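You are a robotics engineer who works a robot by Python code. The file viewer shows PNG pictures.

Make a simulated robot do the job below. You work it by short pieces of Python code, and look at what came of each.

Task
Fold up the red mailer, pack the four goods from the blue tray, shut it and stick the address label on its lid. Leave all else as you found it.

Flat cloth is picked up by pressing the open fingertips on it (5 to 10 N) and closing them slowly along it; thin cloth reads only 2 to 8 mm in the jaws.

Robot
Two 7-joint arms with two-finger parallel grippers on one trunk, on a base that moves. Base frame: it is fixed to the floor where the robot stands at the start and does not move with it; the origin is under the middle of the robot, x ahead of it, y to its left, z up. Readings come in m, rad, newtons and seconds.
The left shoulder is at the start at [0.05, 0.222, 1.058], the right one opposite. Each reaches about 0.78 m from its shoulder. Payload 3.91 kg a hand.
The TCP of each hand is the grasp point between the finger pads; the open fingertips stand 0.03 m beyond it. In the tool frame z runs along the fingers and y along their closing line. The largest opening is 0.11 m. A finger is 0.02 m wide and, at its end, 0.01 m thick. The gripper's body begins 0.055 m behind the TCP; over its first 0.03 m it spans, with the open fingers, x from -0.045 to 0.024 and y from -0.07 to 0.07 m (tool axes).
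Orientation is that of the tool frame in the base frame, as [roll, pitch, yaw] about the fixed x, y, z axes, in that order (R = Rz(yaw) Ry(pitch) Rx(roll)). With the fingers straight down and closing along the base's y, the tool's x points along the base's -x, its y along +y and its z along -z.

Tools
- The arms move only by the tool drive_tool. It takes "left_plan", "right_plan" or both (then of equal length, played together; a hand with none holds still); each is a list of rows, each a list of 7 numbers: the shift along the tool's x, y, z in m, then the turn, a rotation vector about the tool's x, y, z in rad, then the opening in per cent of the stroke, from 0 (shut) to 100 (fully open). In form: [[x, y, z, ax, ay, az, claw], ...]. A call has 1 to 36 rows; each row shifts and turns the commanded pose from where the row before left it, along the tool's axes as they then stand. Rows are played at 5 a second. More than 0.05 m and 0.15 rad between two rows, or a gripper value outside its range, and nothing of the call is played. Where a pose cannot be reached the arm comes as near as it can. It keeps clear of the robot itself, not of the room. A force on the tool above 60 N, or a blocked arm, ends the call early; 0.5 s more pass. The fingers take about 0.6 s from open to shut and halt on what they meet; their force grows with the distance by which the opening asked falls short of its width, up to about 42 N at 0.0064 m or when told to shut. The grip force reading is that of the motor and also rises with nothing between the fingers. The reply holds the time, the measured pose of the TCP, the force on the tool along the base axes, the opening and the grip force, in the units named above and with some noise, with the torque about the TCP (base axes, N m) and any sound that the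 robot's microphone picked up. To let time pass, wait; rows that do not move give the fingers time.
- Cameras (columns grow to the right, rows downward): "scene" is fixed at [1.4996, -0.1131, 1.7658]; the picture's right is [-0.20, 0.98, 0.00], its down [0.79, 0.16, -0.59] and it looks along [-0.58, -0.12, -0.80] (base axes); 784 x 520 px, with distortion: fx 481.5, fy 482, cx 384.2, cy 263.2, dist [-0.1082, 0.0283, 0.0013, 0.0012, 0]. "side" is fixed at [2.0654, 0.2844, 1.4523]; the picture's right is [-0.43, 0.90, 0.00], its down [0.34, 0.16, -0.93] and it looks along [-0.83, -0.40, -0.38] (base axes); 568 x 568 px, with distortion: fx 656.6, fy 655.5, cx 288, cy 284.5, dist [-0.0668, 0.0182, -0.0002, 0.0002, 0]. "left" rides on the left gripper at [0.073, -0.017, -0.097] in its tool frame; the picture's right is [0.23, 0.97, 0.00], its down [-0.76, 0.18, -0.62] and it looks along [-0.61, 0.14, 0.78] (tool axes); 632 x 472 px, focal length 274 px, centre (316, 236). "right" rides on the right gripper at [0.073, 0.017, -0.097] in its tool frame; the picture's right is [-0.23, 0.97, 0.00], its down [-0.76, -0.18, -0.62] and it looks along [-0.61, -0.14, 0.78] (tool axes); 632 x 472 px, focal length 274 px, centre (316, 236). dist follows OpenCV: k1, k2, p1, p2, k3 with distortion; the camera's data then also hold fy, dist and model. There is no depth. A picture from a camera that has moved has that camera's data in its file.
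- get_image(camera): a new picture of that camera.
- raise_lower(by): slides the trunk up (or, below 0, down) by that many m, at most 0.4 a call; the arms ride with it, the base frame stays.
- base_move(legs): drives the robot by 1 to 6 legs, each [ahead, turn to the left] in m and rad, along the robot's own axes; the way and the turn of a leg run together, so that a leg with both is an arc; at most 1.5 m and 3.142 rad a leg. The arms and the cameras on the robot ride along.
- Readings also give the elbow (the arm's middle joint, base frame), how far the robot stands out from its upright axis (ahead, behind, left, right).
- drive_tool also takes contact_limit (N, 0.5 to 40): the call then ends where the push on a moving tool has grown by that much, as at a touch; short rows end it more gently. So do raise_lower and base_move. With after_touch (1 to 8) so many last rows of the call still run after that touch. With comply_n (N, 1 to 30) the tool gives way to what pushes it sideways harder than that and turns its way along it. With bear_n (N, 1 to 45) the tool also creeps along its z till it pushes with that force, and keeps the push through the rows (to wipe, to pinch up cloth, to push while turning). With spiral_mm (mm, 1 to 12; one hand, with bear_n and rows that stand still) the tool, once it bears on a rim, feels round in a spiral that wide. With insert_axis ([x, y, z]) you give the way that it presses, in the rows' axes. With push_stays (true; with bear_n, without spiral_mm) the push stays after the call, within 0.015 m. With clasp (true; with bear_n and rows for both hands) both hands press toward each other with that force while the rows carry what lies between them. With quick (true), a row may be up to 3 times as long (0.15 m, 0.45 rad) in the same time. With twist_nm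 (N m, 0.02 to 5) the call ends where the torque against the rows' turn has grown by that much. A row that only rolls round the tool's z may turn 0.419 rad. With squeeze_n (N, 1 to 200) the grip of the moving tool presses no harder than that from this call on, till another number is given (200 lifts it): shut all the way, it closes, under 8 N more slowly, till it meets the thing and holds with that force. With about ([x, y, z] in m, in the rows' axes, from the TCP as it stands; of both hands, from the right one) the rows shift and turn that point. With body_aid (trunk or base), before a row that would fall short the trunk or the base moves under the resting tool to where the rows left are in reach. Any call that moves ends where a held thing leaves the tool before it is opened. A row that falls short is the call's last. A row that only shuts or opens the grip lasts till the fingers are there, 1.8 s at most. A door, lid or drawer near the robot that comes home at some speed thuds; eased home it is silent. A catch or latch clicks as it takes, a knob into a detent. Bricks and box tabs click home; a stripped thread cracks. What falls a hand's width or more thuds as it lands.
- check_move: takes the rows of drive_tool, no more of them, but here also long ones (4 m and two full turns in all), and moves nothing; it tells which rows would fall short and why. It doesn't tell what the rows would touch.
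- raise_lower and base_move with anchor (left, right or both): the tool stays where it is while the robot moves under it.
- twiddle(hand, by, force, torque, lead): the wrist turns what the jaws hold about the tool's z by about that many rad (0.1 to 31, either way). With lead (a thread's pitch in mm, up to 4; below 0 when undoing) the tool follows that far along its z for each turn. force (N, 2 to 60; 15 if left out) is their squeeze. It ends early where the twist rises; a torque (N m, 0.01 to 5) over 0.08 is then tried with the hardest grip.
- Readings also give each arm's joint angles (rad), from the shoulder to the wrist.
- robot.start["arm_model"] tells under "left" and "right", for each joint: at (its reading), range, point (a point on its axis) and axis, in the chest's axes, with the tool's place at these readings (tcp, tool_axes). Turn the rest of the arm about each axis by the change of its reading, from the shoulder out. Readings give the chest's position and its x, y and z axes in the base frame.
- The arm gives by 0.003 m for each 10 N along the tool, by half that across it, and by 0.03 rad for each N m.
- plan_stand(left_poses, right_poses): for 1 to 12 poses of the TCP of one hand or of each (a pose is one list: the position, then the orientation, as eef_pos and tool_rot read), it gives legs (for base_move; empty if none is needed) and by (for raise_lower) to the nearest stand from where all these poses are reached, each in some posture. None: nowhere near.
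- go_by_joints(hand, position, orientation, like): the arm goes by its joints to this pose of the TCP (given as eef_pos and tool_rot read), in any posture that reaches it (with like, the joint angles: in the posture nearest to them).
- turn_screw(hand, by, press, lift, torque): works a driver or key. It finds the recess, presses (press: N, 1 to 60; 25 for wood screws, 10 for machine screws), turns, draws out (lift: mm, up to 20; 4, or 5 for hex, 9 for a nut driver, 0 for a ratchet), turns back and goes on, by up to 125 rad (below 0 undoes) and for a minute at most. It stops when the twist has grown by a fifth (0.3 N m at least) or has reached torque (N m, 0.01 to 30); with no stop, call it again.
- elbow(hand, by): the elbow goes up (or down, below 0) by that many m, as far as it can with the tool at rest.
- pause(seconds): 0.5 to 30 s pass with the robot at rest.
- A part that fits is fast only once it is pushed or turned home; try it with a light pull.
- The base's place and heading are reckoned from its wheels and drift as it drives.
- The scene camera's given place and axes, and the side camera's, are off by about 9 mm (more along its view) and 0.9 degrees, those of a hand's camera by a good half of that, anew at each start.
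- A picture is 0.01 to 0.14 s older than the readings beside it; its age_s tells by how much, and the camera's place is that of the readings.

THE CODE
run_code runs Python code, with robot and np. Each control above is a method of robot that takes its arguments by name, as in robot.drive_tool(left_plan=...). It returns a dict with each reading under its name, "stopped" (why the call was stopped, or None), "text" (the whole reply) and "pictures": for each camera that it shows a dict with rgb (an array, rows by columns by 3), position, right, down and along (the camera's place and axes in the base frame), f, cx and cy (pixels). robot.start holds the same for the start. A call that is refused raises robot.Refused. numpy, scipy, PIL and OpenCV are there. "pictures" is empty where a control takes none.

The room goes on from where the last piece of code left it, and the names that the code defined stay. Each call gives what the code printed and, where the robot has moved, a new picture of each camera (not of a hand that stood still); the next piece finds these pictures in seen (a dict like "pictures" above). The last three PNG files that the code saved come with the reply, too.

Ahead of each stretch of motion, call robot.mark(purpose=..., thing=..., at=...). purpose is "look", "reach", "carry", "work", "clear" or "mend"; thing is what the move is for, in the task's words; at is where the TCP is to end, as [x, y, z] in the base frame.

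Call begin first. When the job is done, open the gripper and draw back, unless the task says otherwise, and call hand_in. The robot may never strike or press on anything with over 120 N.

Request:
begin()

```text
The code runs in /workdir/runs/start0.
time_s: 0.0
left_eef_pos: [0.462, 0.0602, 1.0824]
left_tool_rot: [3.141, -0.001, -3.141]
left_wrist_force: [0.0, 0.1, -0.5]
left_ft_torque: [0.01, -0.01, 0.02]
left_opening: 0.1099
left_grasp_force: 0.0
left_joint angles: [1.859, 0.269, -1.262, 1.292, -1.389, 2.011, -2.035]
left_elbow: [0.3281, 0.2822, 1.1476]
right_eef_pos: [0.3238, -0.3346, 1.0272]
right_tool_rot: [3.14, 0.001, -3.141]
right_wrist_force: [-0.5, -0.6, 0.4]
right_ft_torque: [-0.02, 0.0, -0.01]
right_opening: 0.1099
right_grasp_force: 0.0
right_joint angles: [-0.093, 2.023, 0.426, 2.058, -1.026, 1.618, -2.52]
right_elbow: [0.0819, -0.4873, 1.1917]
trunk travel left (down, up): [-0.3, 0.182]
robot x, y, heading: [-0.0026, 0.0026, 0.001]
stands out: [0.507, 0.293, 0.353, 0.56]
chest position: [0.0009, 0.0001, 1.0582]
chest axes: [[1.0, 0.0, 0.0], [0.0, 1.0, 0.0], [0.0, 0.0, 1.0]]
at 0 s; pictures: scene, right, left, side
```

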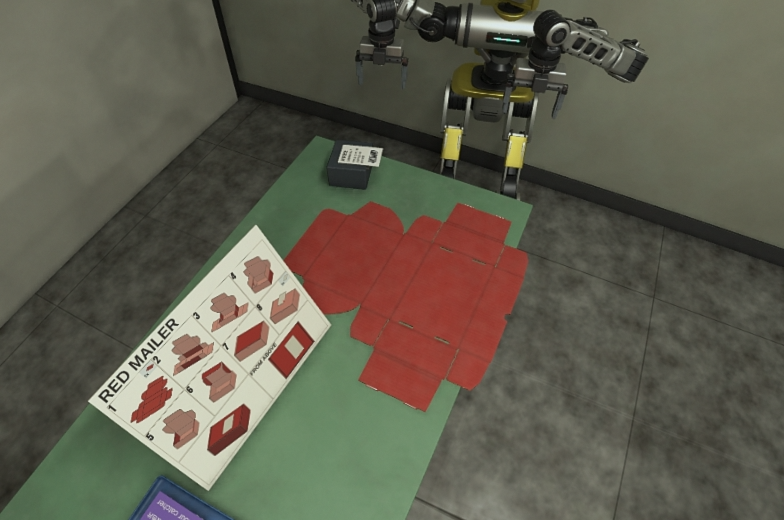

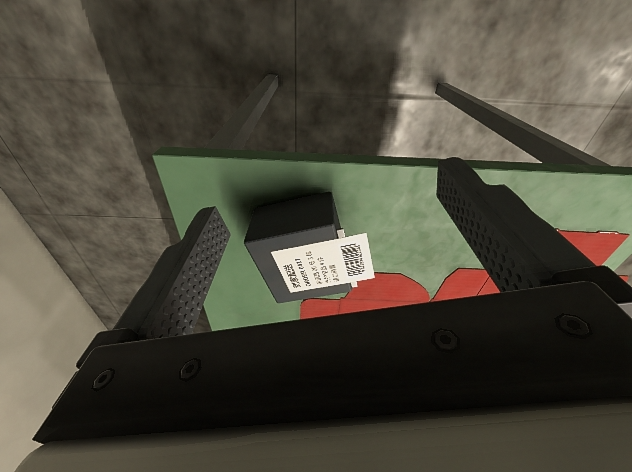

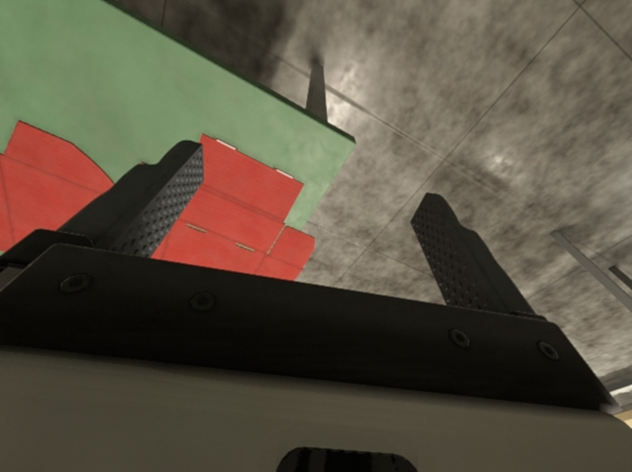

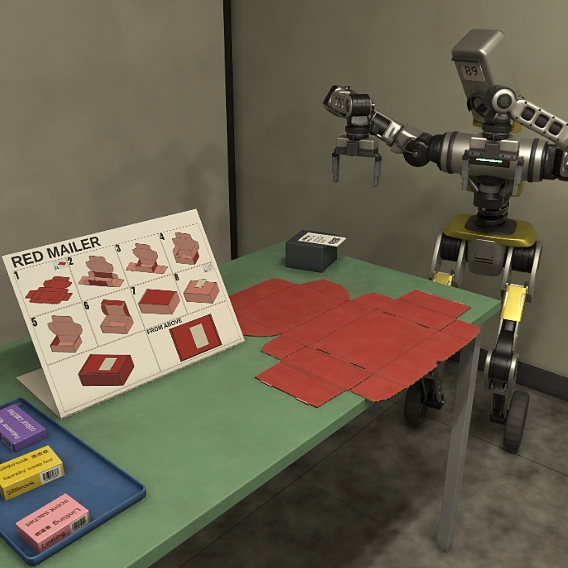

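```python
from PIL import Image
import cv2, json
S=robot.start
print(S.keys())
for k,v in S['pictures'].items():
    print(k,{a:(b if a!='rgb' else b.shape) for a,b in v.items()})
print(S['arm_model'])
def crop(p,box,s,name):
    im=Image.fromarray(p['rgb'] if isinstance(p,dict) else p).crop(box)
    im=im.resize((int(im.width*s),int(im.height*s)),Image.LANCZOS); im.save(name)
crop(S['pictures']['scene'],(80,210,340,500),4,'a.png')
crop(S['pictures']['side'],(0,200,260,430),4.5,'b.png')
crop(S['pictures']['scene'],(270,120,550,430),4,'c.png')
```

```text
dict_keys(['stopped', 'text', 'time_s', 'left_eef_pos', 'left_tool_rot', 'left_wrist_force', 'left_ft_torque', 'left_opening', 'left_grasp_force', 'left_joint angles', 'left_elbow', 'right_eef_pos', 'right_tool_rot', 'right_wrist_force', 'right_ft_torque', 'right_opening', 'right_grasp_force', 'right_joint angles', 'right_elbow', 'trunk travel left (down, up)', 'robot x, y, heading', 'stands out', 'chest position', 'chest axes', 'pictures', 'arm_model'])
scene {'position': array([ 1.4996, -0.1131,  1.7658]), 'right': array([-0.198 ,  0.9802,  0.    ]), 'down': array([ 0.789 ,  0.1594, -0.5934]), 'along': array([-0.5816, -0.1175, -0.8049]), 'f': 481.5, 'cx': 384.2, 'cy': 263.2, 'fy': 482.0, 'dist': array([-0.1082,  0.0283,  0.0013,  0.0012,  0.    ]), 'model': 'radial', 'age_s': 0.076, 'rgb': (520, 784, 3)}
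right {'position': array([ 0.2494, -0.3167,  1.1246]), 'right': array([0.228 , 0.9737, 0.0023]), 'down': array([ 0.7611, -0.1797,  0.6233]), 'along': array([ 0.6073, -0.1403, -0.782 ]), 'f': 274.1, 'cx': 316.0, 'cy': 236.0, 'age_s': 0.037, 'rgb': (472, 632, 3)}
left {'position': array([0.3876, 0.0431, 1.1792]), 'right': array([-2.282e-01,  9.737e-01, -4.000e-04]), 'down': array([0.7618, 0.1787, 0.6227]), 'along': array([ 0.6064,  0.1418, -0.7824]), 'f': 274.1, 'cx': 316.0, 'cy': 236.0, 'age_s': 0.035, 'rgb': (472, 632, 3)}
side {'position': array([2.0654, 0.2844, 1.4523]), 'right': array([-0.4349,  0.9005,  0.    ]), 'down': array([ 0.3395,  0.164 , -0.9262]), 'along': array([-0.834 , -0.4028, -0.377 ]), 'f': 656.6, 'cx': 288.0, 'cy': 284.5, 'fy': 655.5, 'dist': array([-0.0668,  0.0182, -0.0002,  0.0002,  0.    ]), 'model': 'radial', 'age_s': 0.084, 'rgb': (568, 568, 3)}
{'left': {'at': [1.85912, 0.26896, -1.26152, 1.29137, -1.38928, 2.00992, -2.03436], 'range': [[-1.15192, 2.96706], [-0.40143, 2.56563], [-2.56563, 2.56563], [0.03491, 2.51327], [-2.86234, 2.86234], [-2.00713, 2.00713], [-3.00197, 3.00197]], 'point': [[0.05, 0.1578, 0.0], [0.05, 0.2222, 0.0], [0.1325, 0.246, 0.0245], [0.3282, 0.283, 0.0889], [0.3824, 0.2186, 0.1313], [0.4617, 0.06, 0.2146], [0.4617, 0.06, 0.1596]], 'axis': [[0.0, -1.0, 0.0], [-0.2844, 0.0, 0.9587], [-0.9242, -0.2658, -0.2741], [0.3484, -0.2934, -0.8902], [-0.405, 0.8094, -0.4253], [0.8943, 0.4474, -0.0001], [0.0001, 0.0002, 1.0]], 'slides': [False, False, False, False, False, False, False], 'tcp': [0.4617, 0.06, 0.0246], 'tool_axes': [[-1.0, -0.0004, 0.0001], [-0.0004, 1.0, -0.0002], [-0.0001, -0.0002, -1.0]]}, 'right': {'at': [-0.09303, 2.02231, 0.42499, 2.05792, -1.02643, 1.61879, -2.52113], 'range': [[-1.15192, 2.96706], [-0.40143, 2.56563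], [-2.56563, 2.56563], [0.03491, 2.51327], [-2.86234, 2.86234], [-2.00713, 2.00713], [-3.00197, 3.00197]], 'point': [[0.05, -0.1578, 0.0], [0.05, -0.2222, 0.0], [0.0536, -0.3026, 0.0388], [0.0809, -0.4864, 0.135], [0.1654, -0.4472, 0.1498], [0.3246, -0.3336, 0.1592], [0.3246, -0.3335, 0.1042]], 'axis': [[0.0, -1.0, 0.0], [-0.9957, 0.0, 0.0929], [0.0405, -0.8998, 0.4344], [-0.3344, 0.3974, 0.8545], [0.8131, 0.5802, 0.0483], [-0.5809, 0.814, 0.0001], [0.0003, 0.0003, -1.0]], 'slides': [False, False, False, False, False, False, False], 'tcp': [0.3246, -0.3335, -0.0308], 'tool_axes': [[-1.0, 0.0007, -0.0003], [0.0007, 1.0, 0.0003], [0.0003, 0.0003, -1.0]]}}
at 0 s; pictures: a.png, b.png, c.png
```

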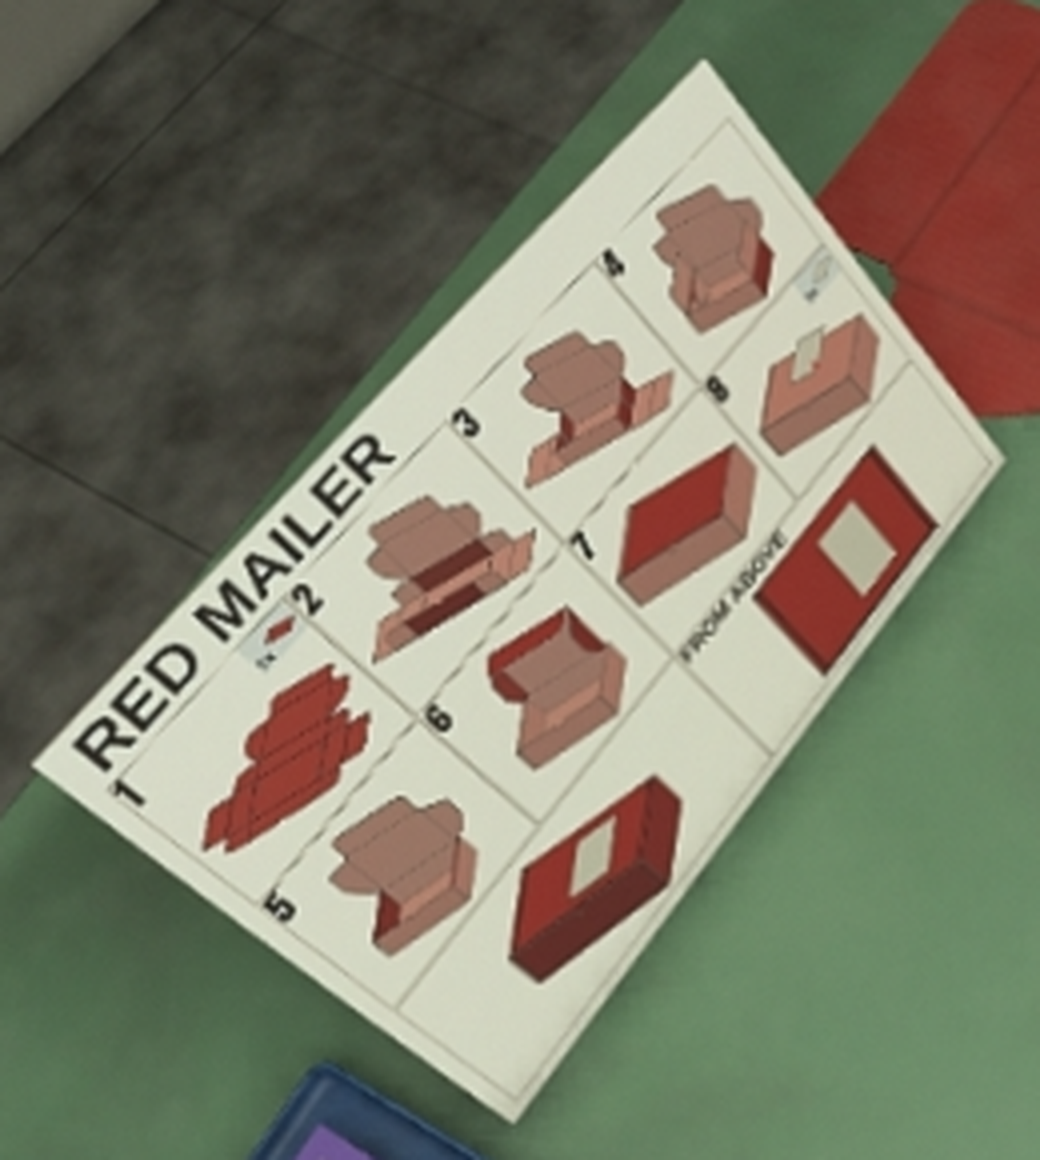

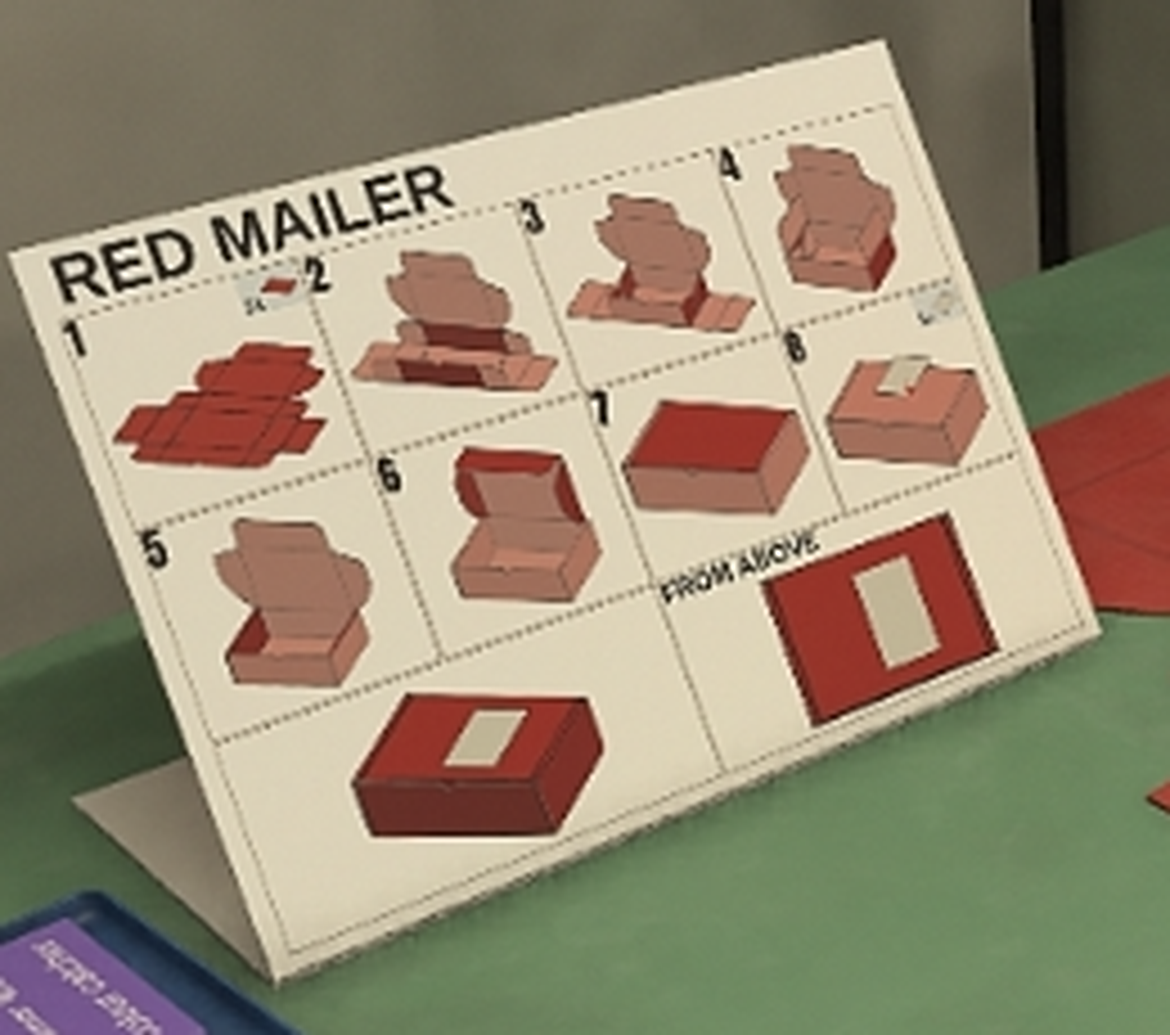

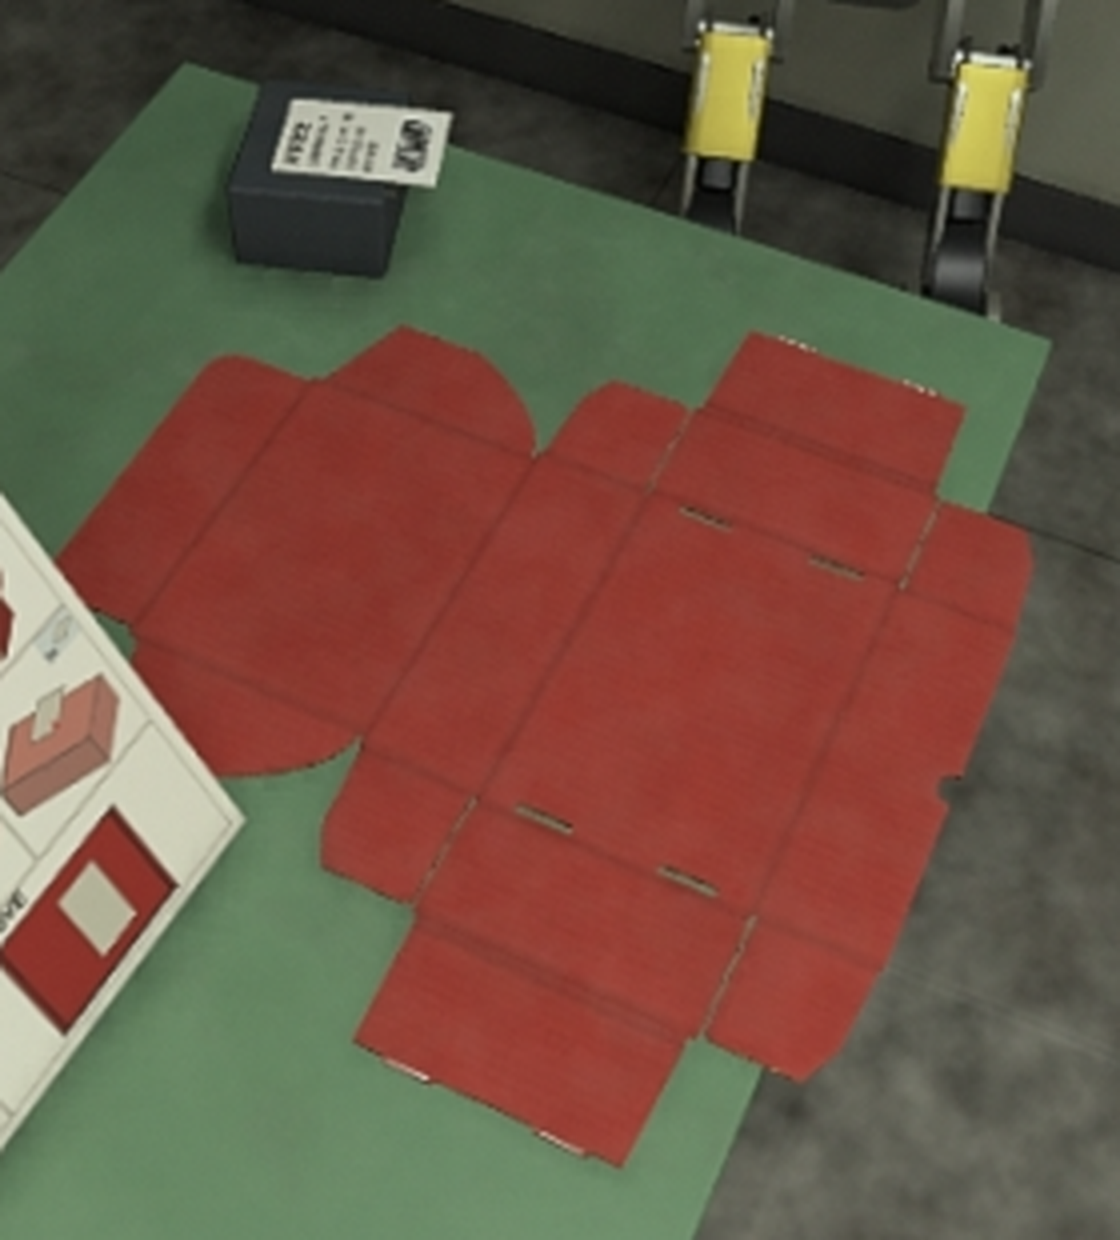

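```python
def Kd(p):
    K=np.array([[p['f'],0,p['cx']],[0,p.get('fy',p['f']),p['cy']],[0,0,1.]])
    return K, np.array(p.get('dist',np.zeros(5)),float)
def Rc(p): return np.array([p['right'],p['down'],p['along']],float)
def ray(p,u,v):
    K,d=Kd(p)
    x=cv2.undistortPointsIter(np.array([[[u,v]]],float),K,d,None,None,(3,50,1e-9))[0,0]
    r=Rc(p).T@np.array([x[0],x[1],1.]); return np.array(p['position'],float), r/np.linalg.norm(r)
def onz(p,u,v,z):
    o,r=ray(p,u,v); return o+r*(z-o[2])/r[2]
def proj(p,P):
    P=np.atleast_2d(np.array(P,float)); K,d=Kd(p)
    c=(P-p['position'])@Rc(p).T
    uv,_=cv2.projectPoints(c,np.zeros(3),np.zeros(3),K,d); return uv[:,0]
def tri(*obs):
    A=np.zeros((3,3));b=np.zeros(3);rs=[]
    for p,u,v in obs:
        o,r=ray(p,u,v);M=np.eye(3)-np.outer(r,r);A+=M;b+=M@o;rs.append((o,M))
    X=np.linalg.solve(A,b); return X,[round(float(np.linalg.norm(M@(X-o))),4) for o,M in rs]
np.set_printoptions(precision=4,suppress=True)
P0=S['pictures']
def avg(cam,n=6):
    ps=[robot.get_image(camera=cam)['pictures'][cam] for i in range(n)]
    p=dict(ps[-1]); p['rgb']=np.mean([q['rgb'] for q in ps],0).round().astype(np.uint8); return p
sc0=avg('scene'); sd0=avg('side'); l0=avg('left'); r0=avg('right')
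crop(sd0,(220,210,520,430),4,'a.png')
crop(sd0,(0,380,200,568),5,'b.png')
crop(r0,(220,170,400,320),6,'c.png')
print(robot.get_image(camera='scene')['text'])
```

```text
taken
at 0 s; pictures: a.png, b.png, c.png
```

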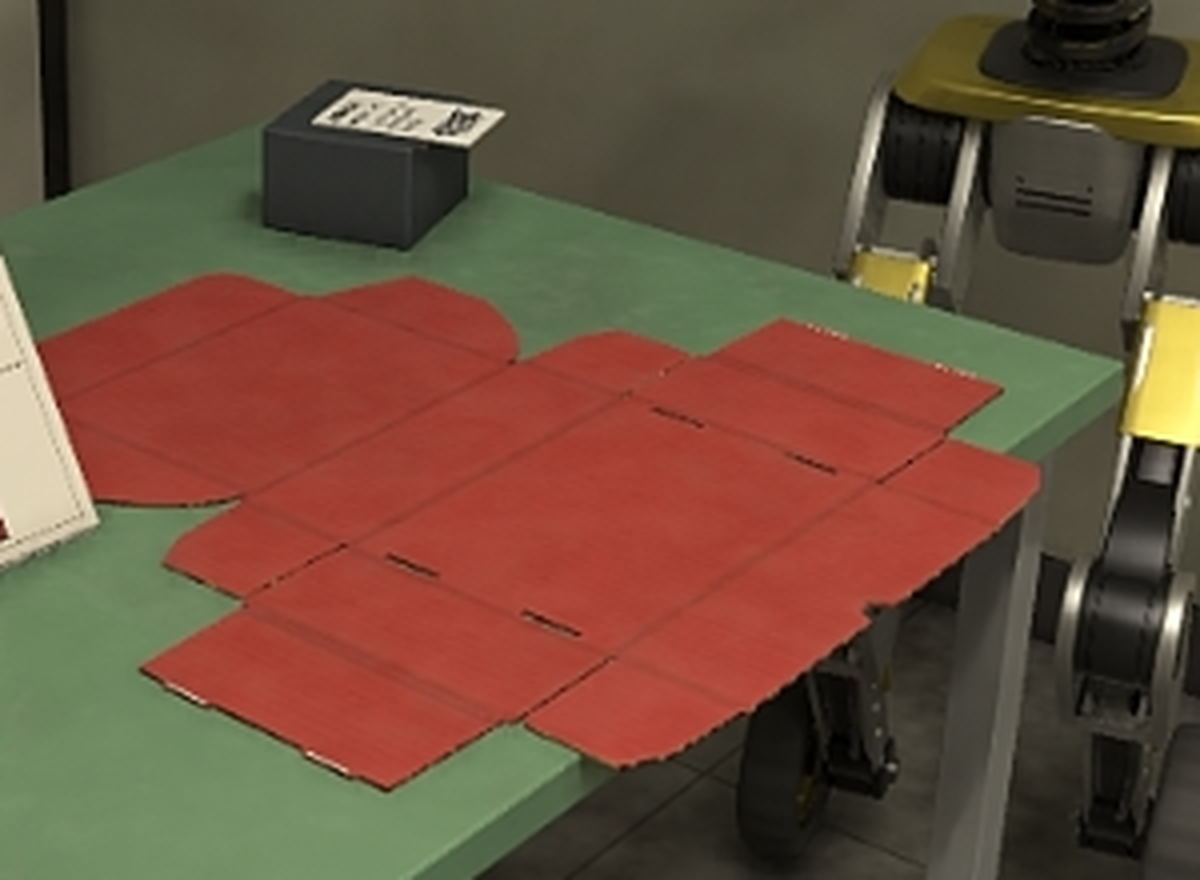

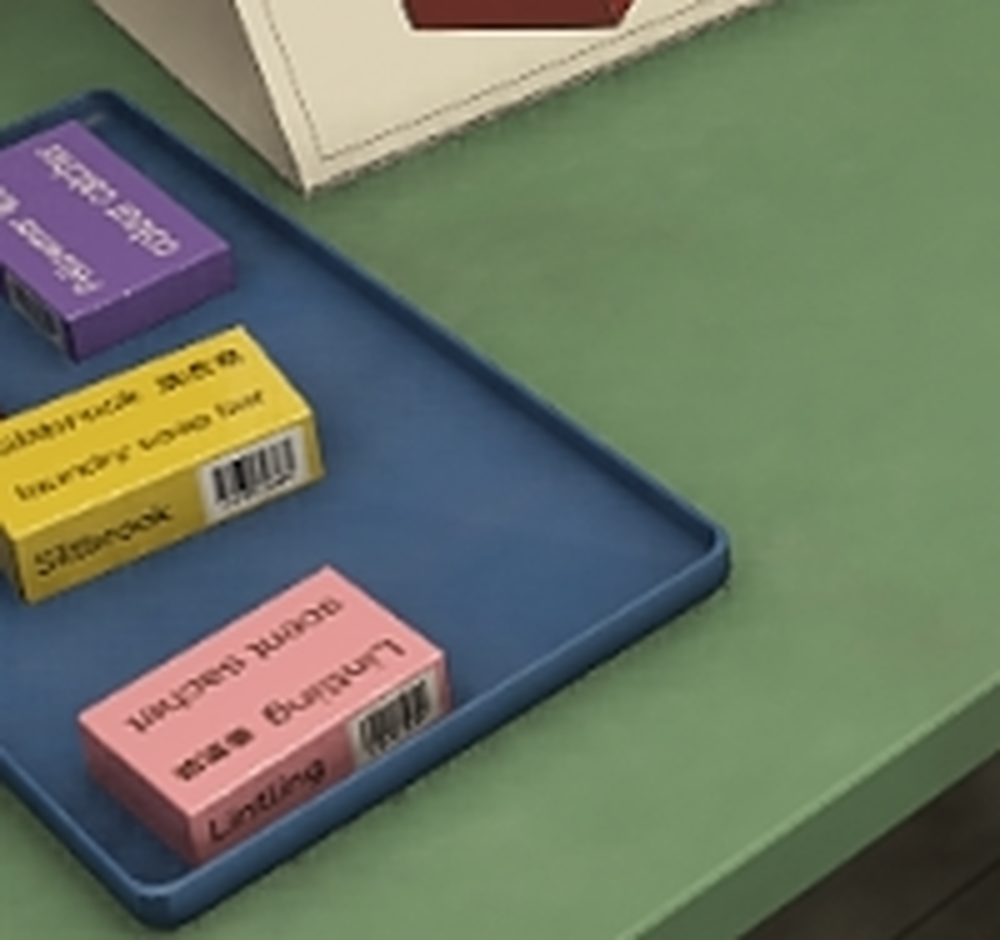

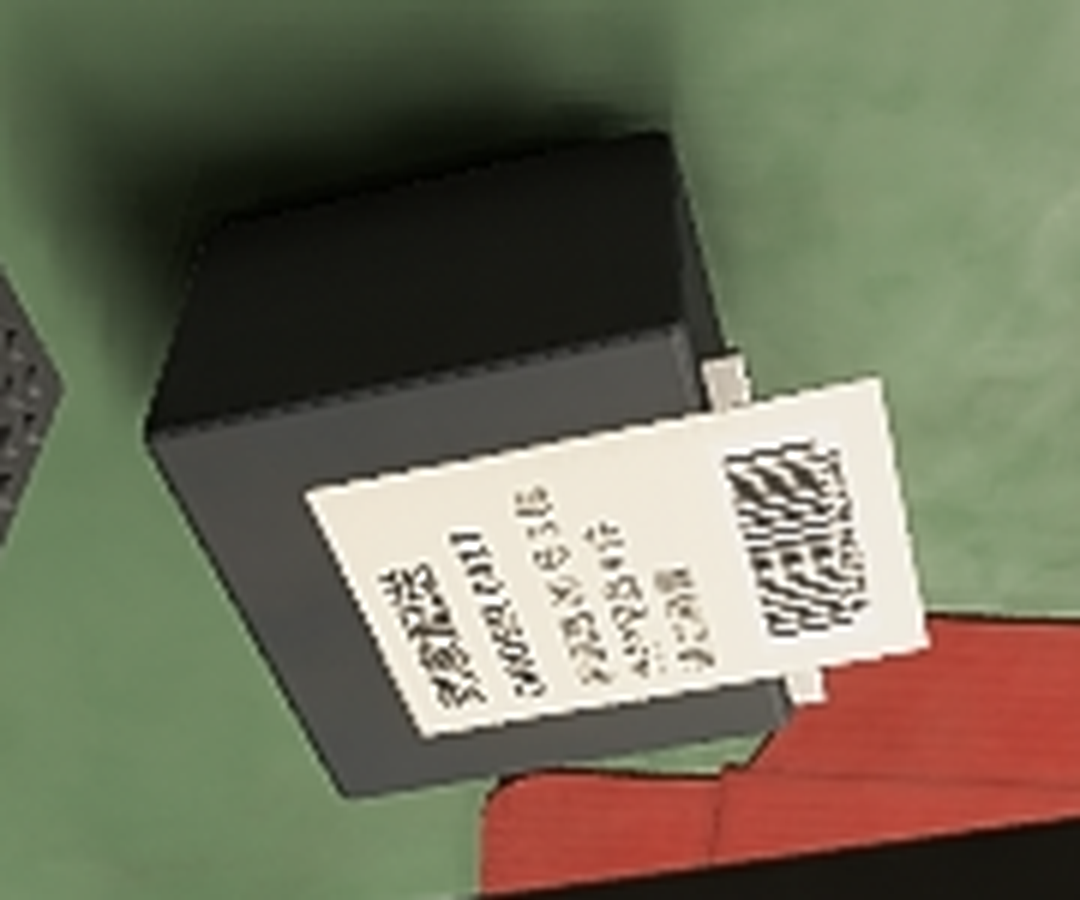

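```python
def cs(X,Y,o=(270,120),s=4): return (o[0]+X/s-0.5,o[1]+Y/s-0.5)
SC={'tc':(1050,343),'A1':(751,332),'A2':(965,407),'b1':(652,491),'b2':(902,584),'b3':(752,918),'b4':(476,797),'B1':(355,1042),'B2':(623,1167),'h1':(536,455),'h2':(361,738),'d1':(403,325),'l1':(291,99),'l2':(453,112),'l3':(436,187),'l4':(272,171)}
SD={'tc':(1122,367),'A1':(783,318),'A2':(1003,390),'b1':(628,394),'b2':(879,483),'b3':(612,658),'b4':(347,545),'B1':(139,669),'B2':(389,790),'h1':(516,360),'h2':(245,496),'d1':(413,277),'l1':(354,88),'l2':(507,110),'l3':(470,147),'l4':(311,123)}
for k in SC:
    X,e=tri((sc0,*cs(*SC[k])),(sd0,*cs(*SD[k],o=(220,210))))
    print(k,X,e)
print(tri((sc0,*cs(*SC['tc'])),(sd0,*cs(*SD['tc'],o=(220,210))),(l0,355,141)))
crop(l0,(140,110,380,300),5,'a.png')
crop(sc0,(340,20,600,130),5,'b.png')
crop(sd0,(310,100,560,220),5,'c.png')
```

```text
tc [0.533  0.1108 0.8128] [0.0067, 0.0067]
A1 [ 0.5769 -0.0914  0.8253] [0.0078, 0.0078]
A2 [0.6092 0.0538 0.8176] [0.0061, 0.0061]
b1 [ 0.7293 -0.1394  0.8268] [0.006, 0.006]
b2 [0.7662 0.0194 0.8196] [0.0042, 0.0042]
b3 [ 1.0102 -0.0481  0.8211] [0.0021, 0.0021]
b4 [ 0.9678 -0.2076  0.8259] [0.0033, 0.0033]
B1 [ 1.1241 -0.2424  0.8261] [0.0015, 0.0015]
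B2 [ 1.1613 -0.0971  0.8215] [0.0006, 0.0006]
h1 [ 0.716  -0.2149  0.8289] [0.0069, 0.0069]
h2 [ 0.9439 -0.2786  0.828 ] [0.0038, 0.0038]
d1 [ 0.6231 -0.3213  0.8306] [0.0074, 0.0074]
l1 [ 0.499  -0.4227  0.9075] [0.0105, 0.0105]
l2 [ 0.4868 -0.3135  0.9034] [0.0088, 0.0088]
l3 [ 0.5601 -0.3104  0.9003] [0.0084, 0.0084]
l4 [ 0.5711 -0.4192  0.9048] [0.0083, 0.0083]
(array([0.5093, 0.1165, 0.7987]), [0.0125, 0.0082, 0.0105])
at 0 s; pictures: a.png, b.png, c.png
```

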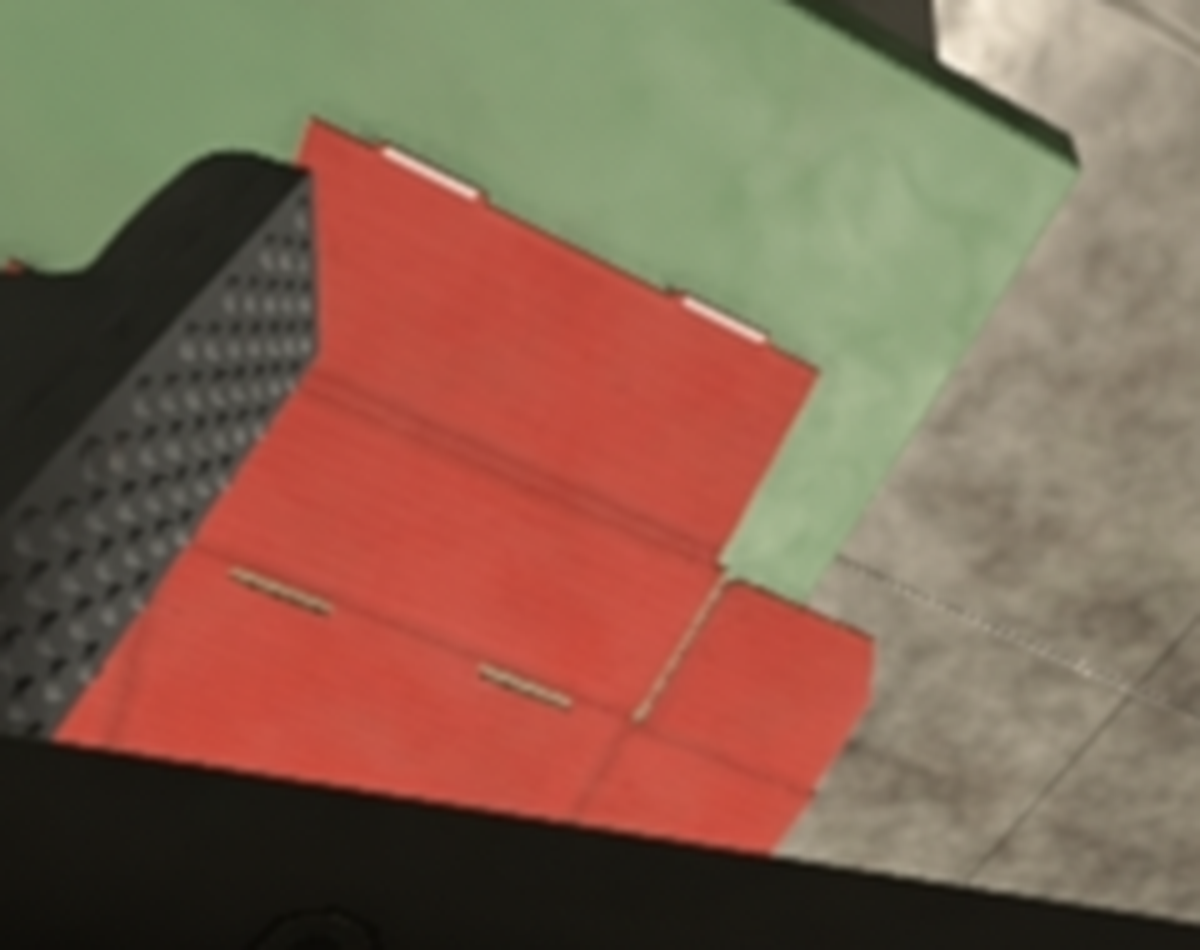

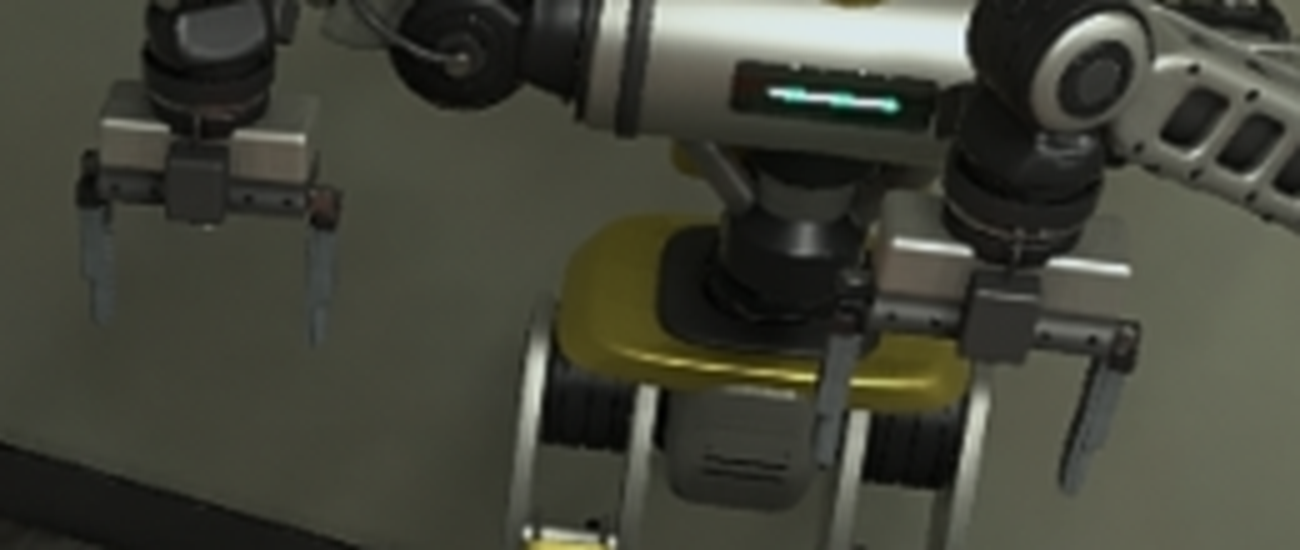

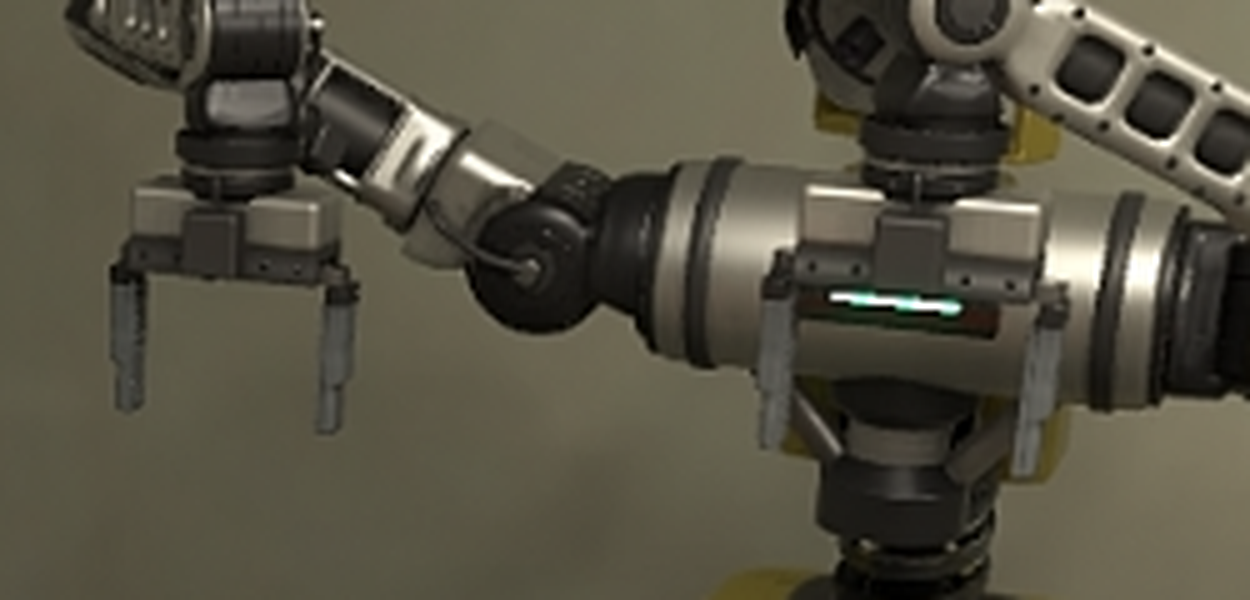

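```python
from scipy.spatial.transform import Rotation as Rot
from scipy.optimize import least_squares
def RT(r,h): return Rot.from_euler('xyz',r[h+'_tool_rot']).as_matrix(), np.array(r[h+'_eef_pos'])
def draw(p,pts,box,s,name,col=(0,255,255)):
    im=Image.fromarray(p['rgb']).crop(box); im=np.array(im.resize((int(im.width*s),int(im.height*s)),Image.LANCZOS))
    for uv in proj(p,pts):
        cv2.circle(im,(int(round((uv[0]+.5-box[0])*s)),int(round((uv[1]+.5-box[1])*s))),3,col,-1)
    Image.fromarray(im).save(name)
for h,p,n in (('left',l0,'a.png'),('right',r0,'b.png')):
    R,t=RT(S,h)
    pts=[t+R@np.array([x,y,.03]) for x in(-.01,.01) for y in(-.055,.055,-.065,.065)]
    draw(p,pts,(100,120,560,330),3,n)
```

```text
at 0 s; pictures: a.png, b.png
```

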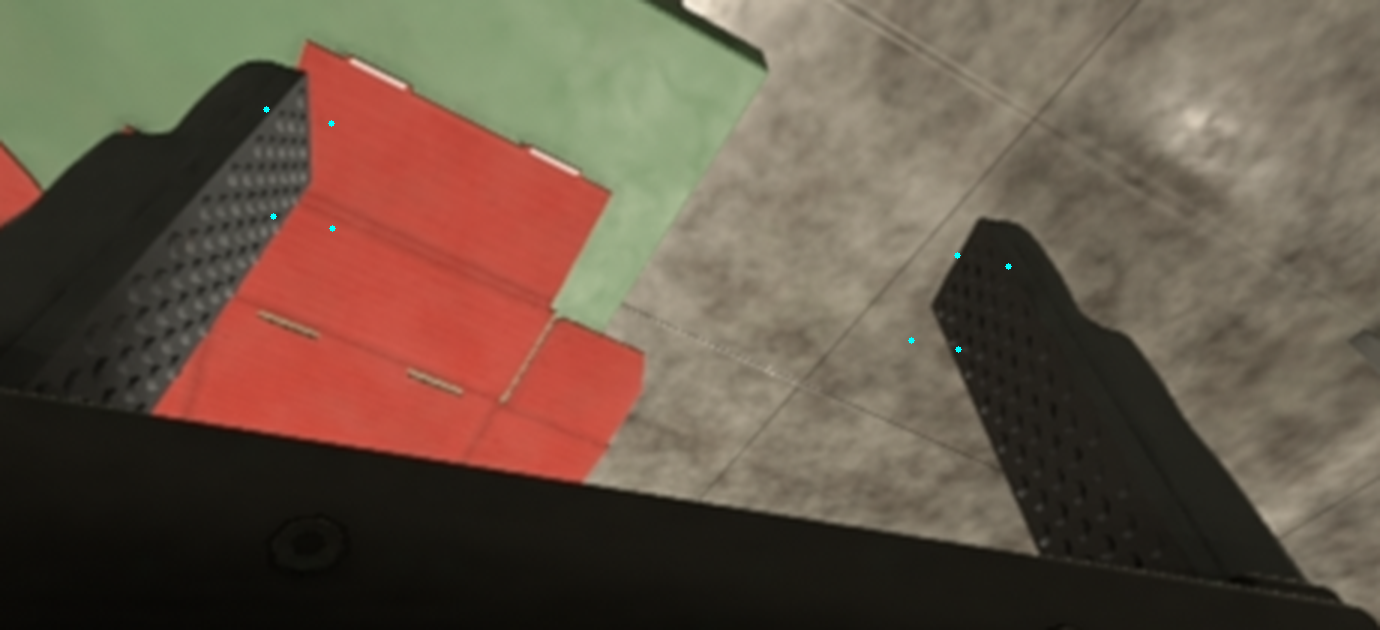

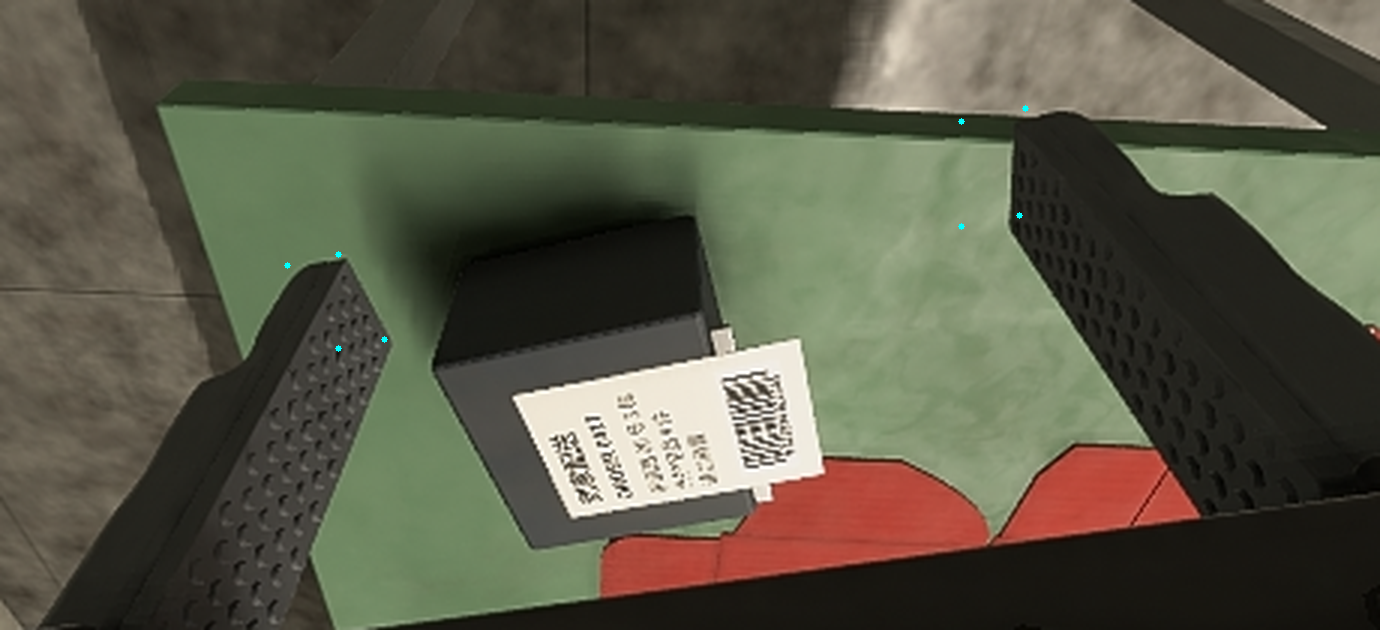

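```python
def corr(p,d):
    q=dict(p); R=Rot.from_rotvec(d[3:]).as_matrix()@Rc(p)   # small turn in camera axes
    q['position']=np.array(p['position'])+Rc(p).T@d[:3]; q['right'],q['down'],q['along']=R; return q
LC={'tc':(1080,169),'A1':(312,118),'A2':(820,372),'b2':(636,722)}
RC_={'tf':(160,105),'l1':(513,395),'l2':(799,338),'l3':(824,472),'l4':(572,519),'d1':(1075,445)}
RC_['d1']=None
obs=[]
for k in SC: obs+= [('sc',k,cs(*SC[k])),('sd',k,cs(*SD[k],o=(220,210)))]
obs+=[('sc','tf',cs(186,64))]
for k in LC: obs+=[('l',k,cs(*LC[k],o=(140,110),s=5))]
for k in RC_:
    if RC_[k]: obs+=[('r',k,cs(*RC_[k],o=(100,120),s=3))]
obs+=[('r','h1',cs(990,545,o=(100,120),s=3))]
names=sorted({o[1] for o in obs})
base={'sc':sc0,'sd':sd0,'l':l0,'r':r0}
Rl,tl=RT(S,'left');Rr,tr=RT(S,'right')
def unpack(x):
    cams={c:corr(base[c],x[6*i:6*i+6]) for i,c in enumerate(base)}
    zt,zl,hs=x[24:27]
    P={n:np.array([x[27+2*i],x[28+2*i],zl if n[0]=='l' else (zt if n[0]=='t' else zt+0.003)]) for i,n in enumerate(names)}
    return cams,P,hs
def res(x):
    cams,P,hs=unpack(x);r=[]
    for c,k,uv in obs: r+=list((proj(cams[c],P[k])[0]-uv)/0.6)
    for c,R,t,px in (('l',Rl,tl,[(305,72),(311,180),(981,218),(932,306)]),('r',Rr,tr,[(346,259),(392,343),(1016,123),(1010,230)])):
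        for q,X in zip(px,[(.01,-hs),(-.01,-hs),(.01,hs),(-.01,hs)]):
            r+=list((proj(cams[c],t+R@np.array([*X,.03]))[0]-cs(*q,o=(100,120),s=3))/1.5)
    for c,o,px in (('sc',(340,20),[(103,321),(318,343),(826,465),(1069,492)]),('sd',(310,100),[(129,409),(328,432),(771,447),(1024,475)])):
        for q,(R,t,sg) in zip(px,[(Rr,tr,-1),(Rr,tr,1),(Rl,tl,-1),(Rl,tl,1)]):
            r+=list((proj(cams[c],t+R@np.array([-.005,sg*(hs+.005),.03]))[0]-cs(*q,o=o,s=5))/0.8)
    for i,(sp,sr) in enumerate([(.007,.011),(.007,.011),(.004,.007),(.004,.007)]):
        r+=list(x[6*i:6*i+3]/np.array([sp,sp,1.5*sp]))+list(x[6*i+3:6*i+6]/sr)
    r+=[(hs-.055)/.003]
    return np.array(r)
x0=np.r_[np.zeros(24),.81,.89,.055,np.concatenate([onz(sc0,*[o[2] for o in obs if o[0]=='sc' and o[1]==n][0],.81)[:2] for n in names])]
sol=least_squares(res,x0,loss='soft_l1'); cams,P,hs=unpack(sol.x)
print(sol.cost,sol.x[:24].reshape(4,6),sol.x[24:27]); 
for n in names: print(n,P[n])
print(np.round(res(sol.x),1))
DC={c:sol.x[6*i:6*i+6] for i,c in enumerate(['scene','side','left','right'])}
```

```text
14.03006758332877 [[-0.0022  0.0013 -0.0029 -0.0047 -0.013  -0.0156]
 [ 0.0029 -0.0008 -0.0085  0.0119 -0.0029  0.005 ]
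 [ 0.0006  0.0059  0.0069  0.0016  0.0062  0.0006]
 [-0.0048 -0.0008  0.0058 -0.0039 -0.0009  0.0108]] [0.7976 0.8735 0.0562]
A1 [ 0.5511 -0.0795  0.8006]
A2 [0.5949 0.0695 0.8006]
B1 [ 1.1093 -0.2413  0.8006]
B2 [ 1.1518 -0.0915  0.8006]
b1 [ 0.7046 -0.1309  0.8006]
b2 [0.7521 0.032  0.8006]
b3 [ 0.9985 -0.0396  0.8006]
b4 [ 0.9494 -0.2036  0.8006]
d1 [ 0.5889 -0.3184  0.8006]
h1 [ 0.6886 -0.2094  0.8006]
h2 [ 0.9223 -0.277   0.8006]
l1 [ 0.4516 -0.4241  0.8735]
l2 [ 0.4473 -0.3094  0.8735]
l3 [ 0.5234 -0.3067  0.8735]
l4 [ 0.5291 -0.4214  0.8735]
tc [0.5185 0.1281 0.7976]
tf [ 0.3333 -0.5449  0.7976]
[ 0.1 -0.4  0.5 -1.   0.2 -0.1 -0.2  0.7  0.2  0.4  0.4 -0.4 -0.  -0.4
 -0.   0.7 -0.5  0.3  0.1 -0.2 -0.1  0.   0.1 -0.   0.1 -0.  -0.1  0.
 -0.1  0.1  0.1 -0.1 -0.   0.2  0.  -0.2  0.  -0.1 -0.9  0.7  0.1  0.
 -0.1 -0.1  0.   0.2  0.  -0.3  1.2  0.2 -0.1  0.7 -0.2  0.8  0.3  0.6
  0.1 -0.7  0.1 -0.9 -0.2  0.1 -0.1 -0.4  0.2 -0.4 -0.3  0.2  0.  -0.1
 -0.3 -0.1  0.3 -0.1 -0.   0.1 -0.3  0.1 -0.1 -0.2  0.1  0.5  0.2 -0.1
  0.3 -0.5  0.4 -0.7 -0.1  0.9  0.2 -0.4 -0.1  0.5  0.  -0.6  0.2  0.4
 -0.2 -0.2 -0.1  0.5 -0.  -0.  -0.2 -0.2 -1.1 -0.7  0.2  0.4 -0.5 -0.4
  0.  -0.2 -0.2  0.2  0.4  0.9 -0.3  0.2 -0.3 -0.4 -1.2 -1.4  0.4 -0.1
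 -0.8  1.1 -0.3  0.5  0.1  1.5  1.2  0.2  0.9  0.1 -1.2 -0.2  1.  -0.6
 -0.1  1.5  0.4]
at 0 s; pictures: none, as the robot has not moved
```

```python
scC=cams['sc']; sdC=cams['sd']
ctr=np.mean([P[k] for k in('b1','b2','b3','b4')],0)
uL=(P['b3']+P['b4']-P['b1']-P['b2'])/2; thL=np.arctan2(uL[1],uL[0]); th=thL-np.pi/2
print(ctr,np.degrees(th))
def Rz(a): return Rot.from_euler('z',a).as_matrix()
WF={'R':Rz(th),'o':np.array([ctr[0],ctr[1],0.7976])}
def w2b(p): return np.array(p,float)@WF['R'].T+WF['o']
def b2w(p): return (np.array(p,float)-WF['o'])@WF['R']
def rect(p,z,xr,yr,ppm,name,grid=0.05):
    # picture: up = +X, left = +Y
    xs=np.arange(xr[1],xr[0],-1/ppm); ys=np.arange(yr[1],yr[0],-1/ppm)
    G=np.stack(list(np.meshgrid(xs,ys,indexing='ij'))+[np.full((len(xs),len(ys)),z)],-1).reshape(-1,3)
    B=w2b(G); K,d=Kd(p); c=(B-p['position'])@Rc(p).T
    xn=c[:,0]/c[:,2]; yn=c[:,1]/c[:,2]; r2=xn**2+yn**2; k=1+d[0]*r2+d[1]*r2**2
    xd=xn*k+2*d[2]*xn*yn+d[3]*(r2+2*xn**2); yd=yn*k+d[2]*(r2+2*yn**2)+2*d[3]*xn*yn
    u=K[0,0]*xd+K[0,2]; v=K[1,1]*yd+K[1,2]; u[c[:,2]<=0]=-99
    im=cv2.remap(p['rgb'],u.reshape(len(xs),-1).astype(np.float32),v.reshape(len(xs),-1).astype(np.float32),cv2.INTER_CUBIC)
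    if grid:
        for gx in np.arange(np.ceil(xr[0]/grid),np.floor(xr[1]/grid)+1)*grid:
            for gy in np.arange(np.ceil(yr[0]/grid),np.floor(yr[1]/grid)+1)*grid:
                cv2.drawMarker(im,(int(round((yr[1]-gy)*ppm)),int(round((xr[1]-gx)*ppm))),(0,255,255),cv2.MARKER_CROSS,7,1)
            cv2.putText(im,'%.2f'%gx,(2,int((xr[1]-gx)*ppm)-2),0,.4,(255,255,0))
        for gy in np.arange(np.ceil(yr[0]/grid),np.floor(yr[1]/grid)+1)*grid:
            cv2.putText(im,'%.2f'%gy,(int((yr[1]-gy)*ppm)-14,12),0,.4,(255,255,0))
    if name: Image.fromarray(im).save(name)
    return im
sc0=avg('scene',20); sd0=avg('side',20); scC=corr(sc0,DC['scene']); sdC=corr(sd0,DC['side'])
rect(scC,.003,(-.2,.45),(-.35,.35),2000,'a.png')
rect(sdC,.003,(-.25,.65),(-.45,1.05),1000,'b.png',.1)
rect(scC,.003,(-.25,.65),(-.45,1.05),1000,'c.png',.1)
for n in names: print(n,b2w(P[n]))
```

```text
[ 0.8511 -0.0855  0.8006] -106.35466605582623
A1 [ 0.0787 -0.2896  0.003 ]
A2 [-0.0766 -0.2895  0.003 ]
B1 [0.0768 0.2915 0.003 ]
B2 [-0.0789  0.2902  0.003 ]
b1 [ 0.0848 -0.1279  0.003 ]
b2 [-0.0848 -0.1281  0.003 ]
b3 [-0.0856  0.1285  0.003 ]
b4 [0.0856 0.1276 0.003 ]
d1 [ 0.2973 -0.186   0.003 ]
h1 [ 0.1646 -0.1211  0.003 ]
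h2 [0.1637 0.1222 0.003 ]
l1 [ 0.4374 -0.2881  0.0759]
l2 [ 0.3285 -0.3244  0.0759]
l3 [ 0.3046 -0.2522  0.0759]
l4 [ 0.413  -0.2144  0.0759]
tc [-0.1113 -0.3793 -0.    ]
tf [ 0.5866 -0.3675 -0.    ]
at 0 s; pictures: a.png, b.png, c.png
```

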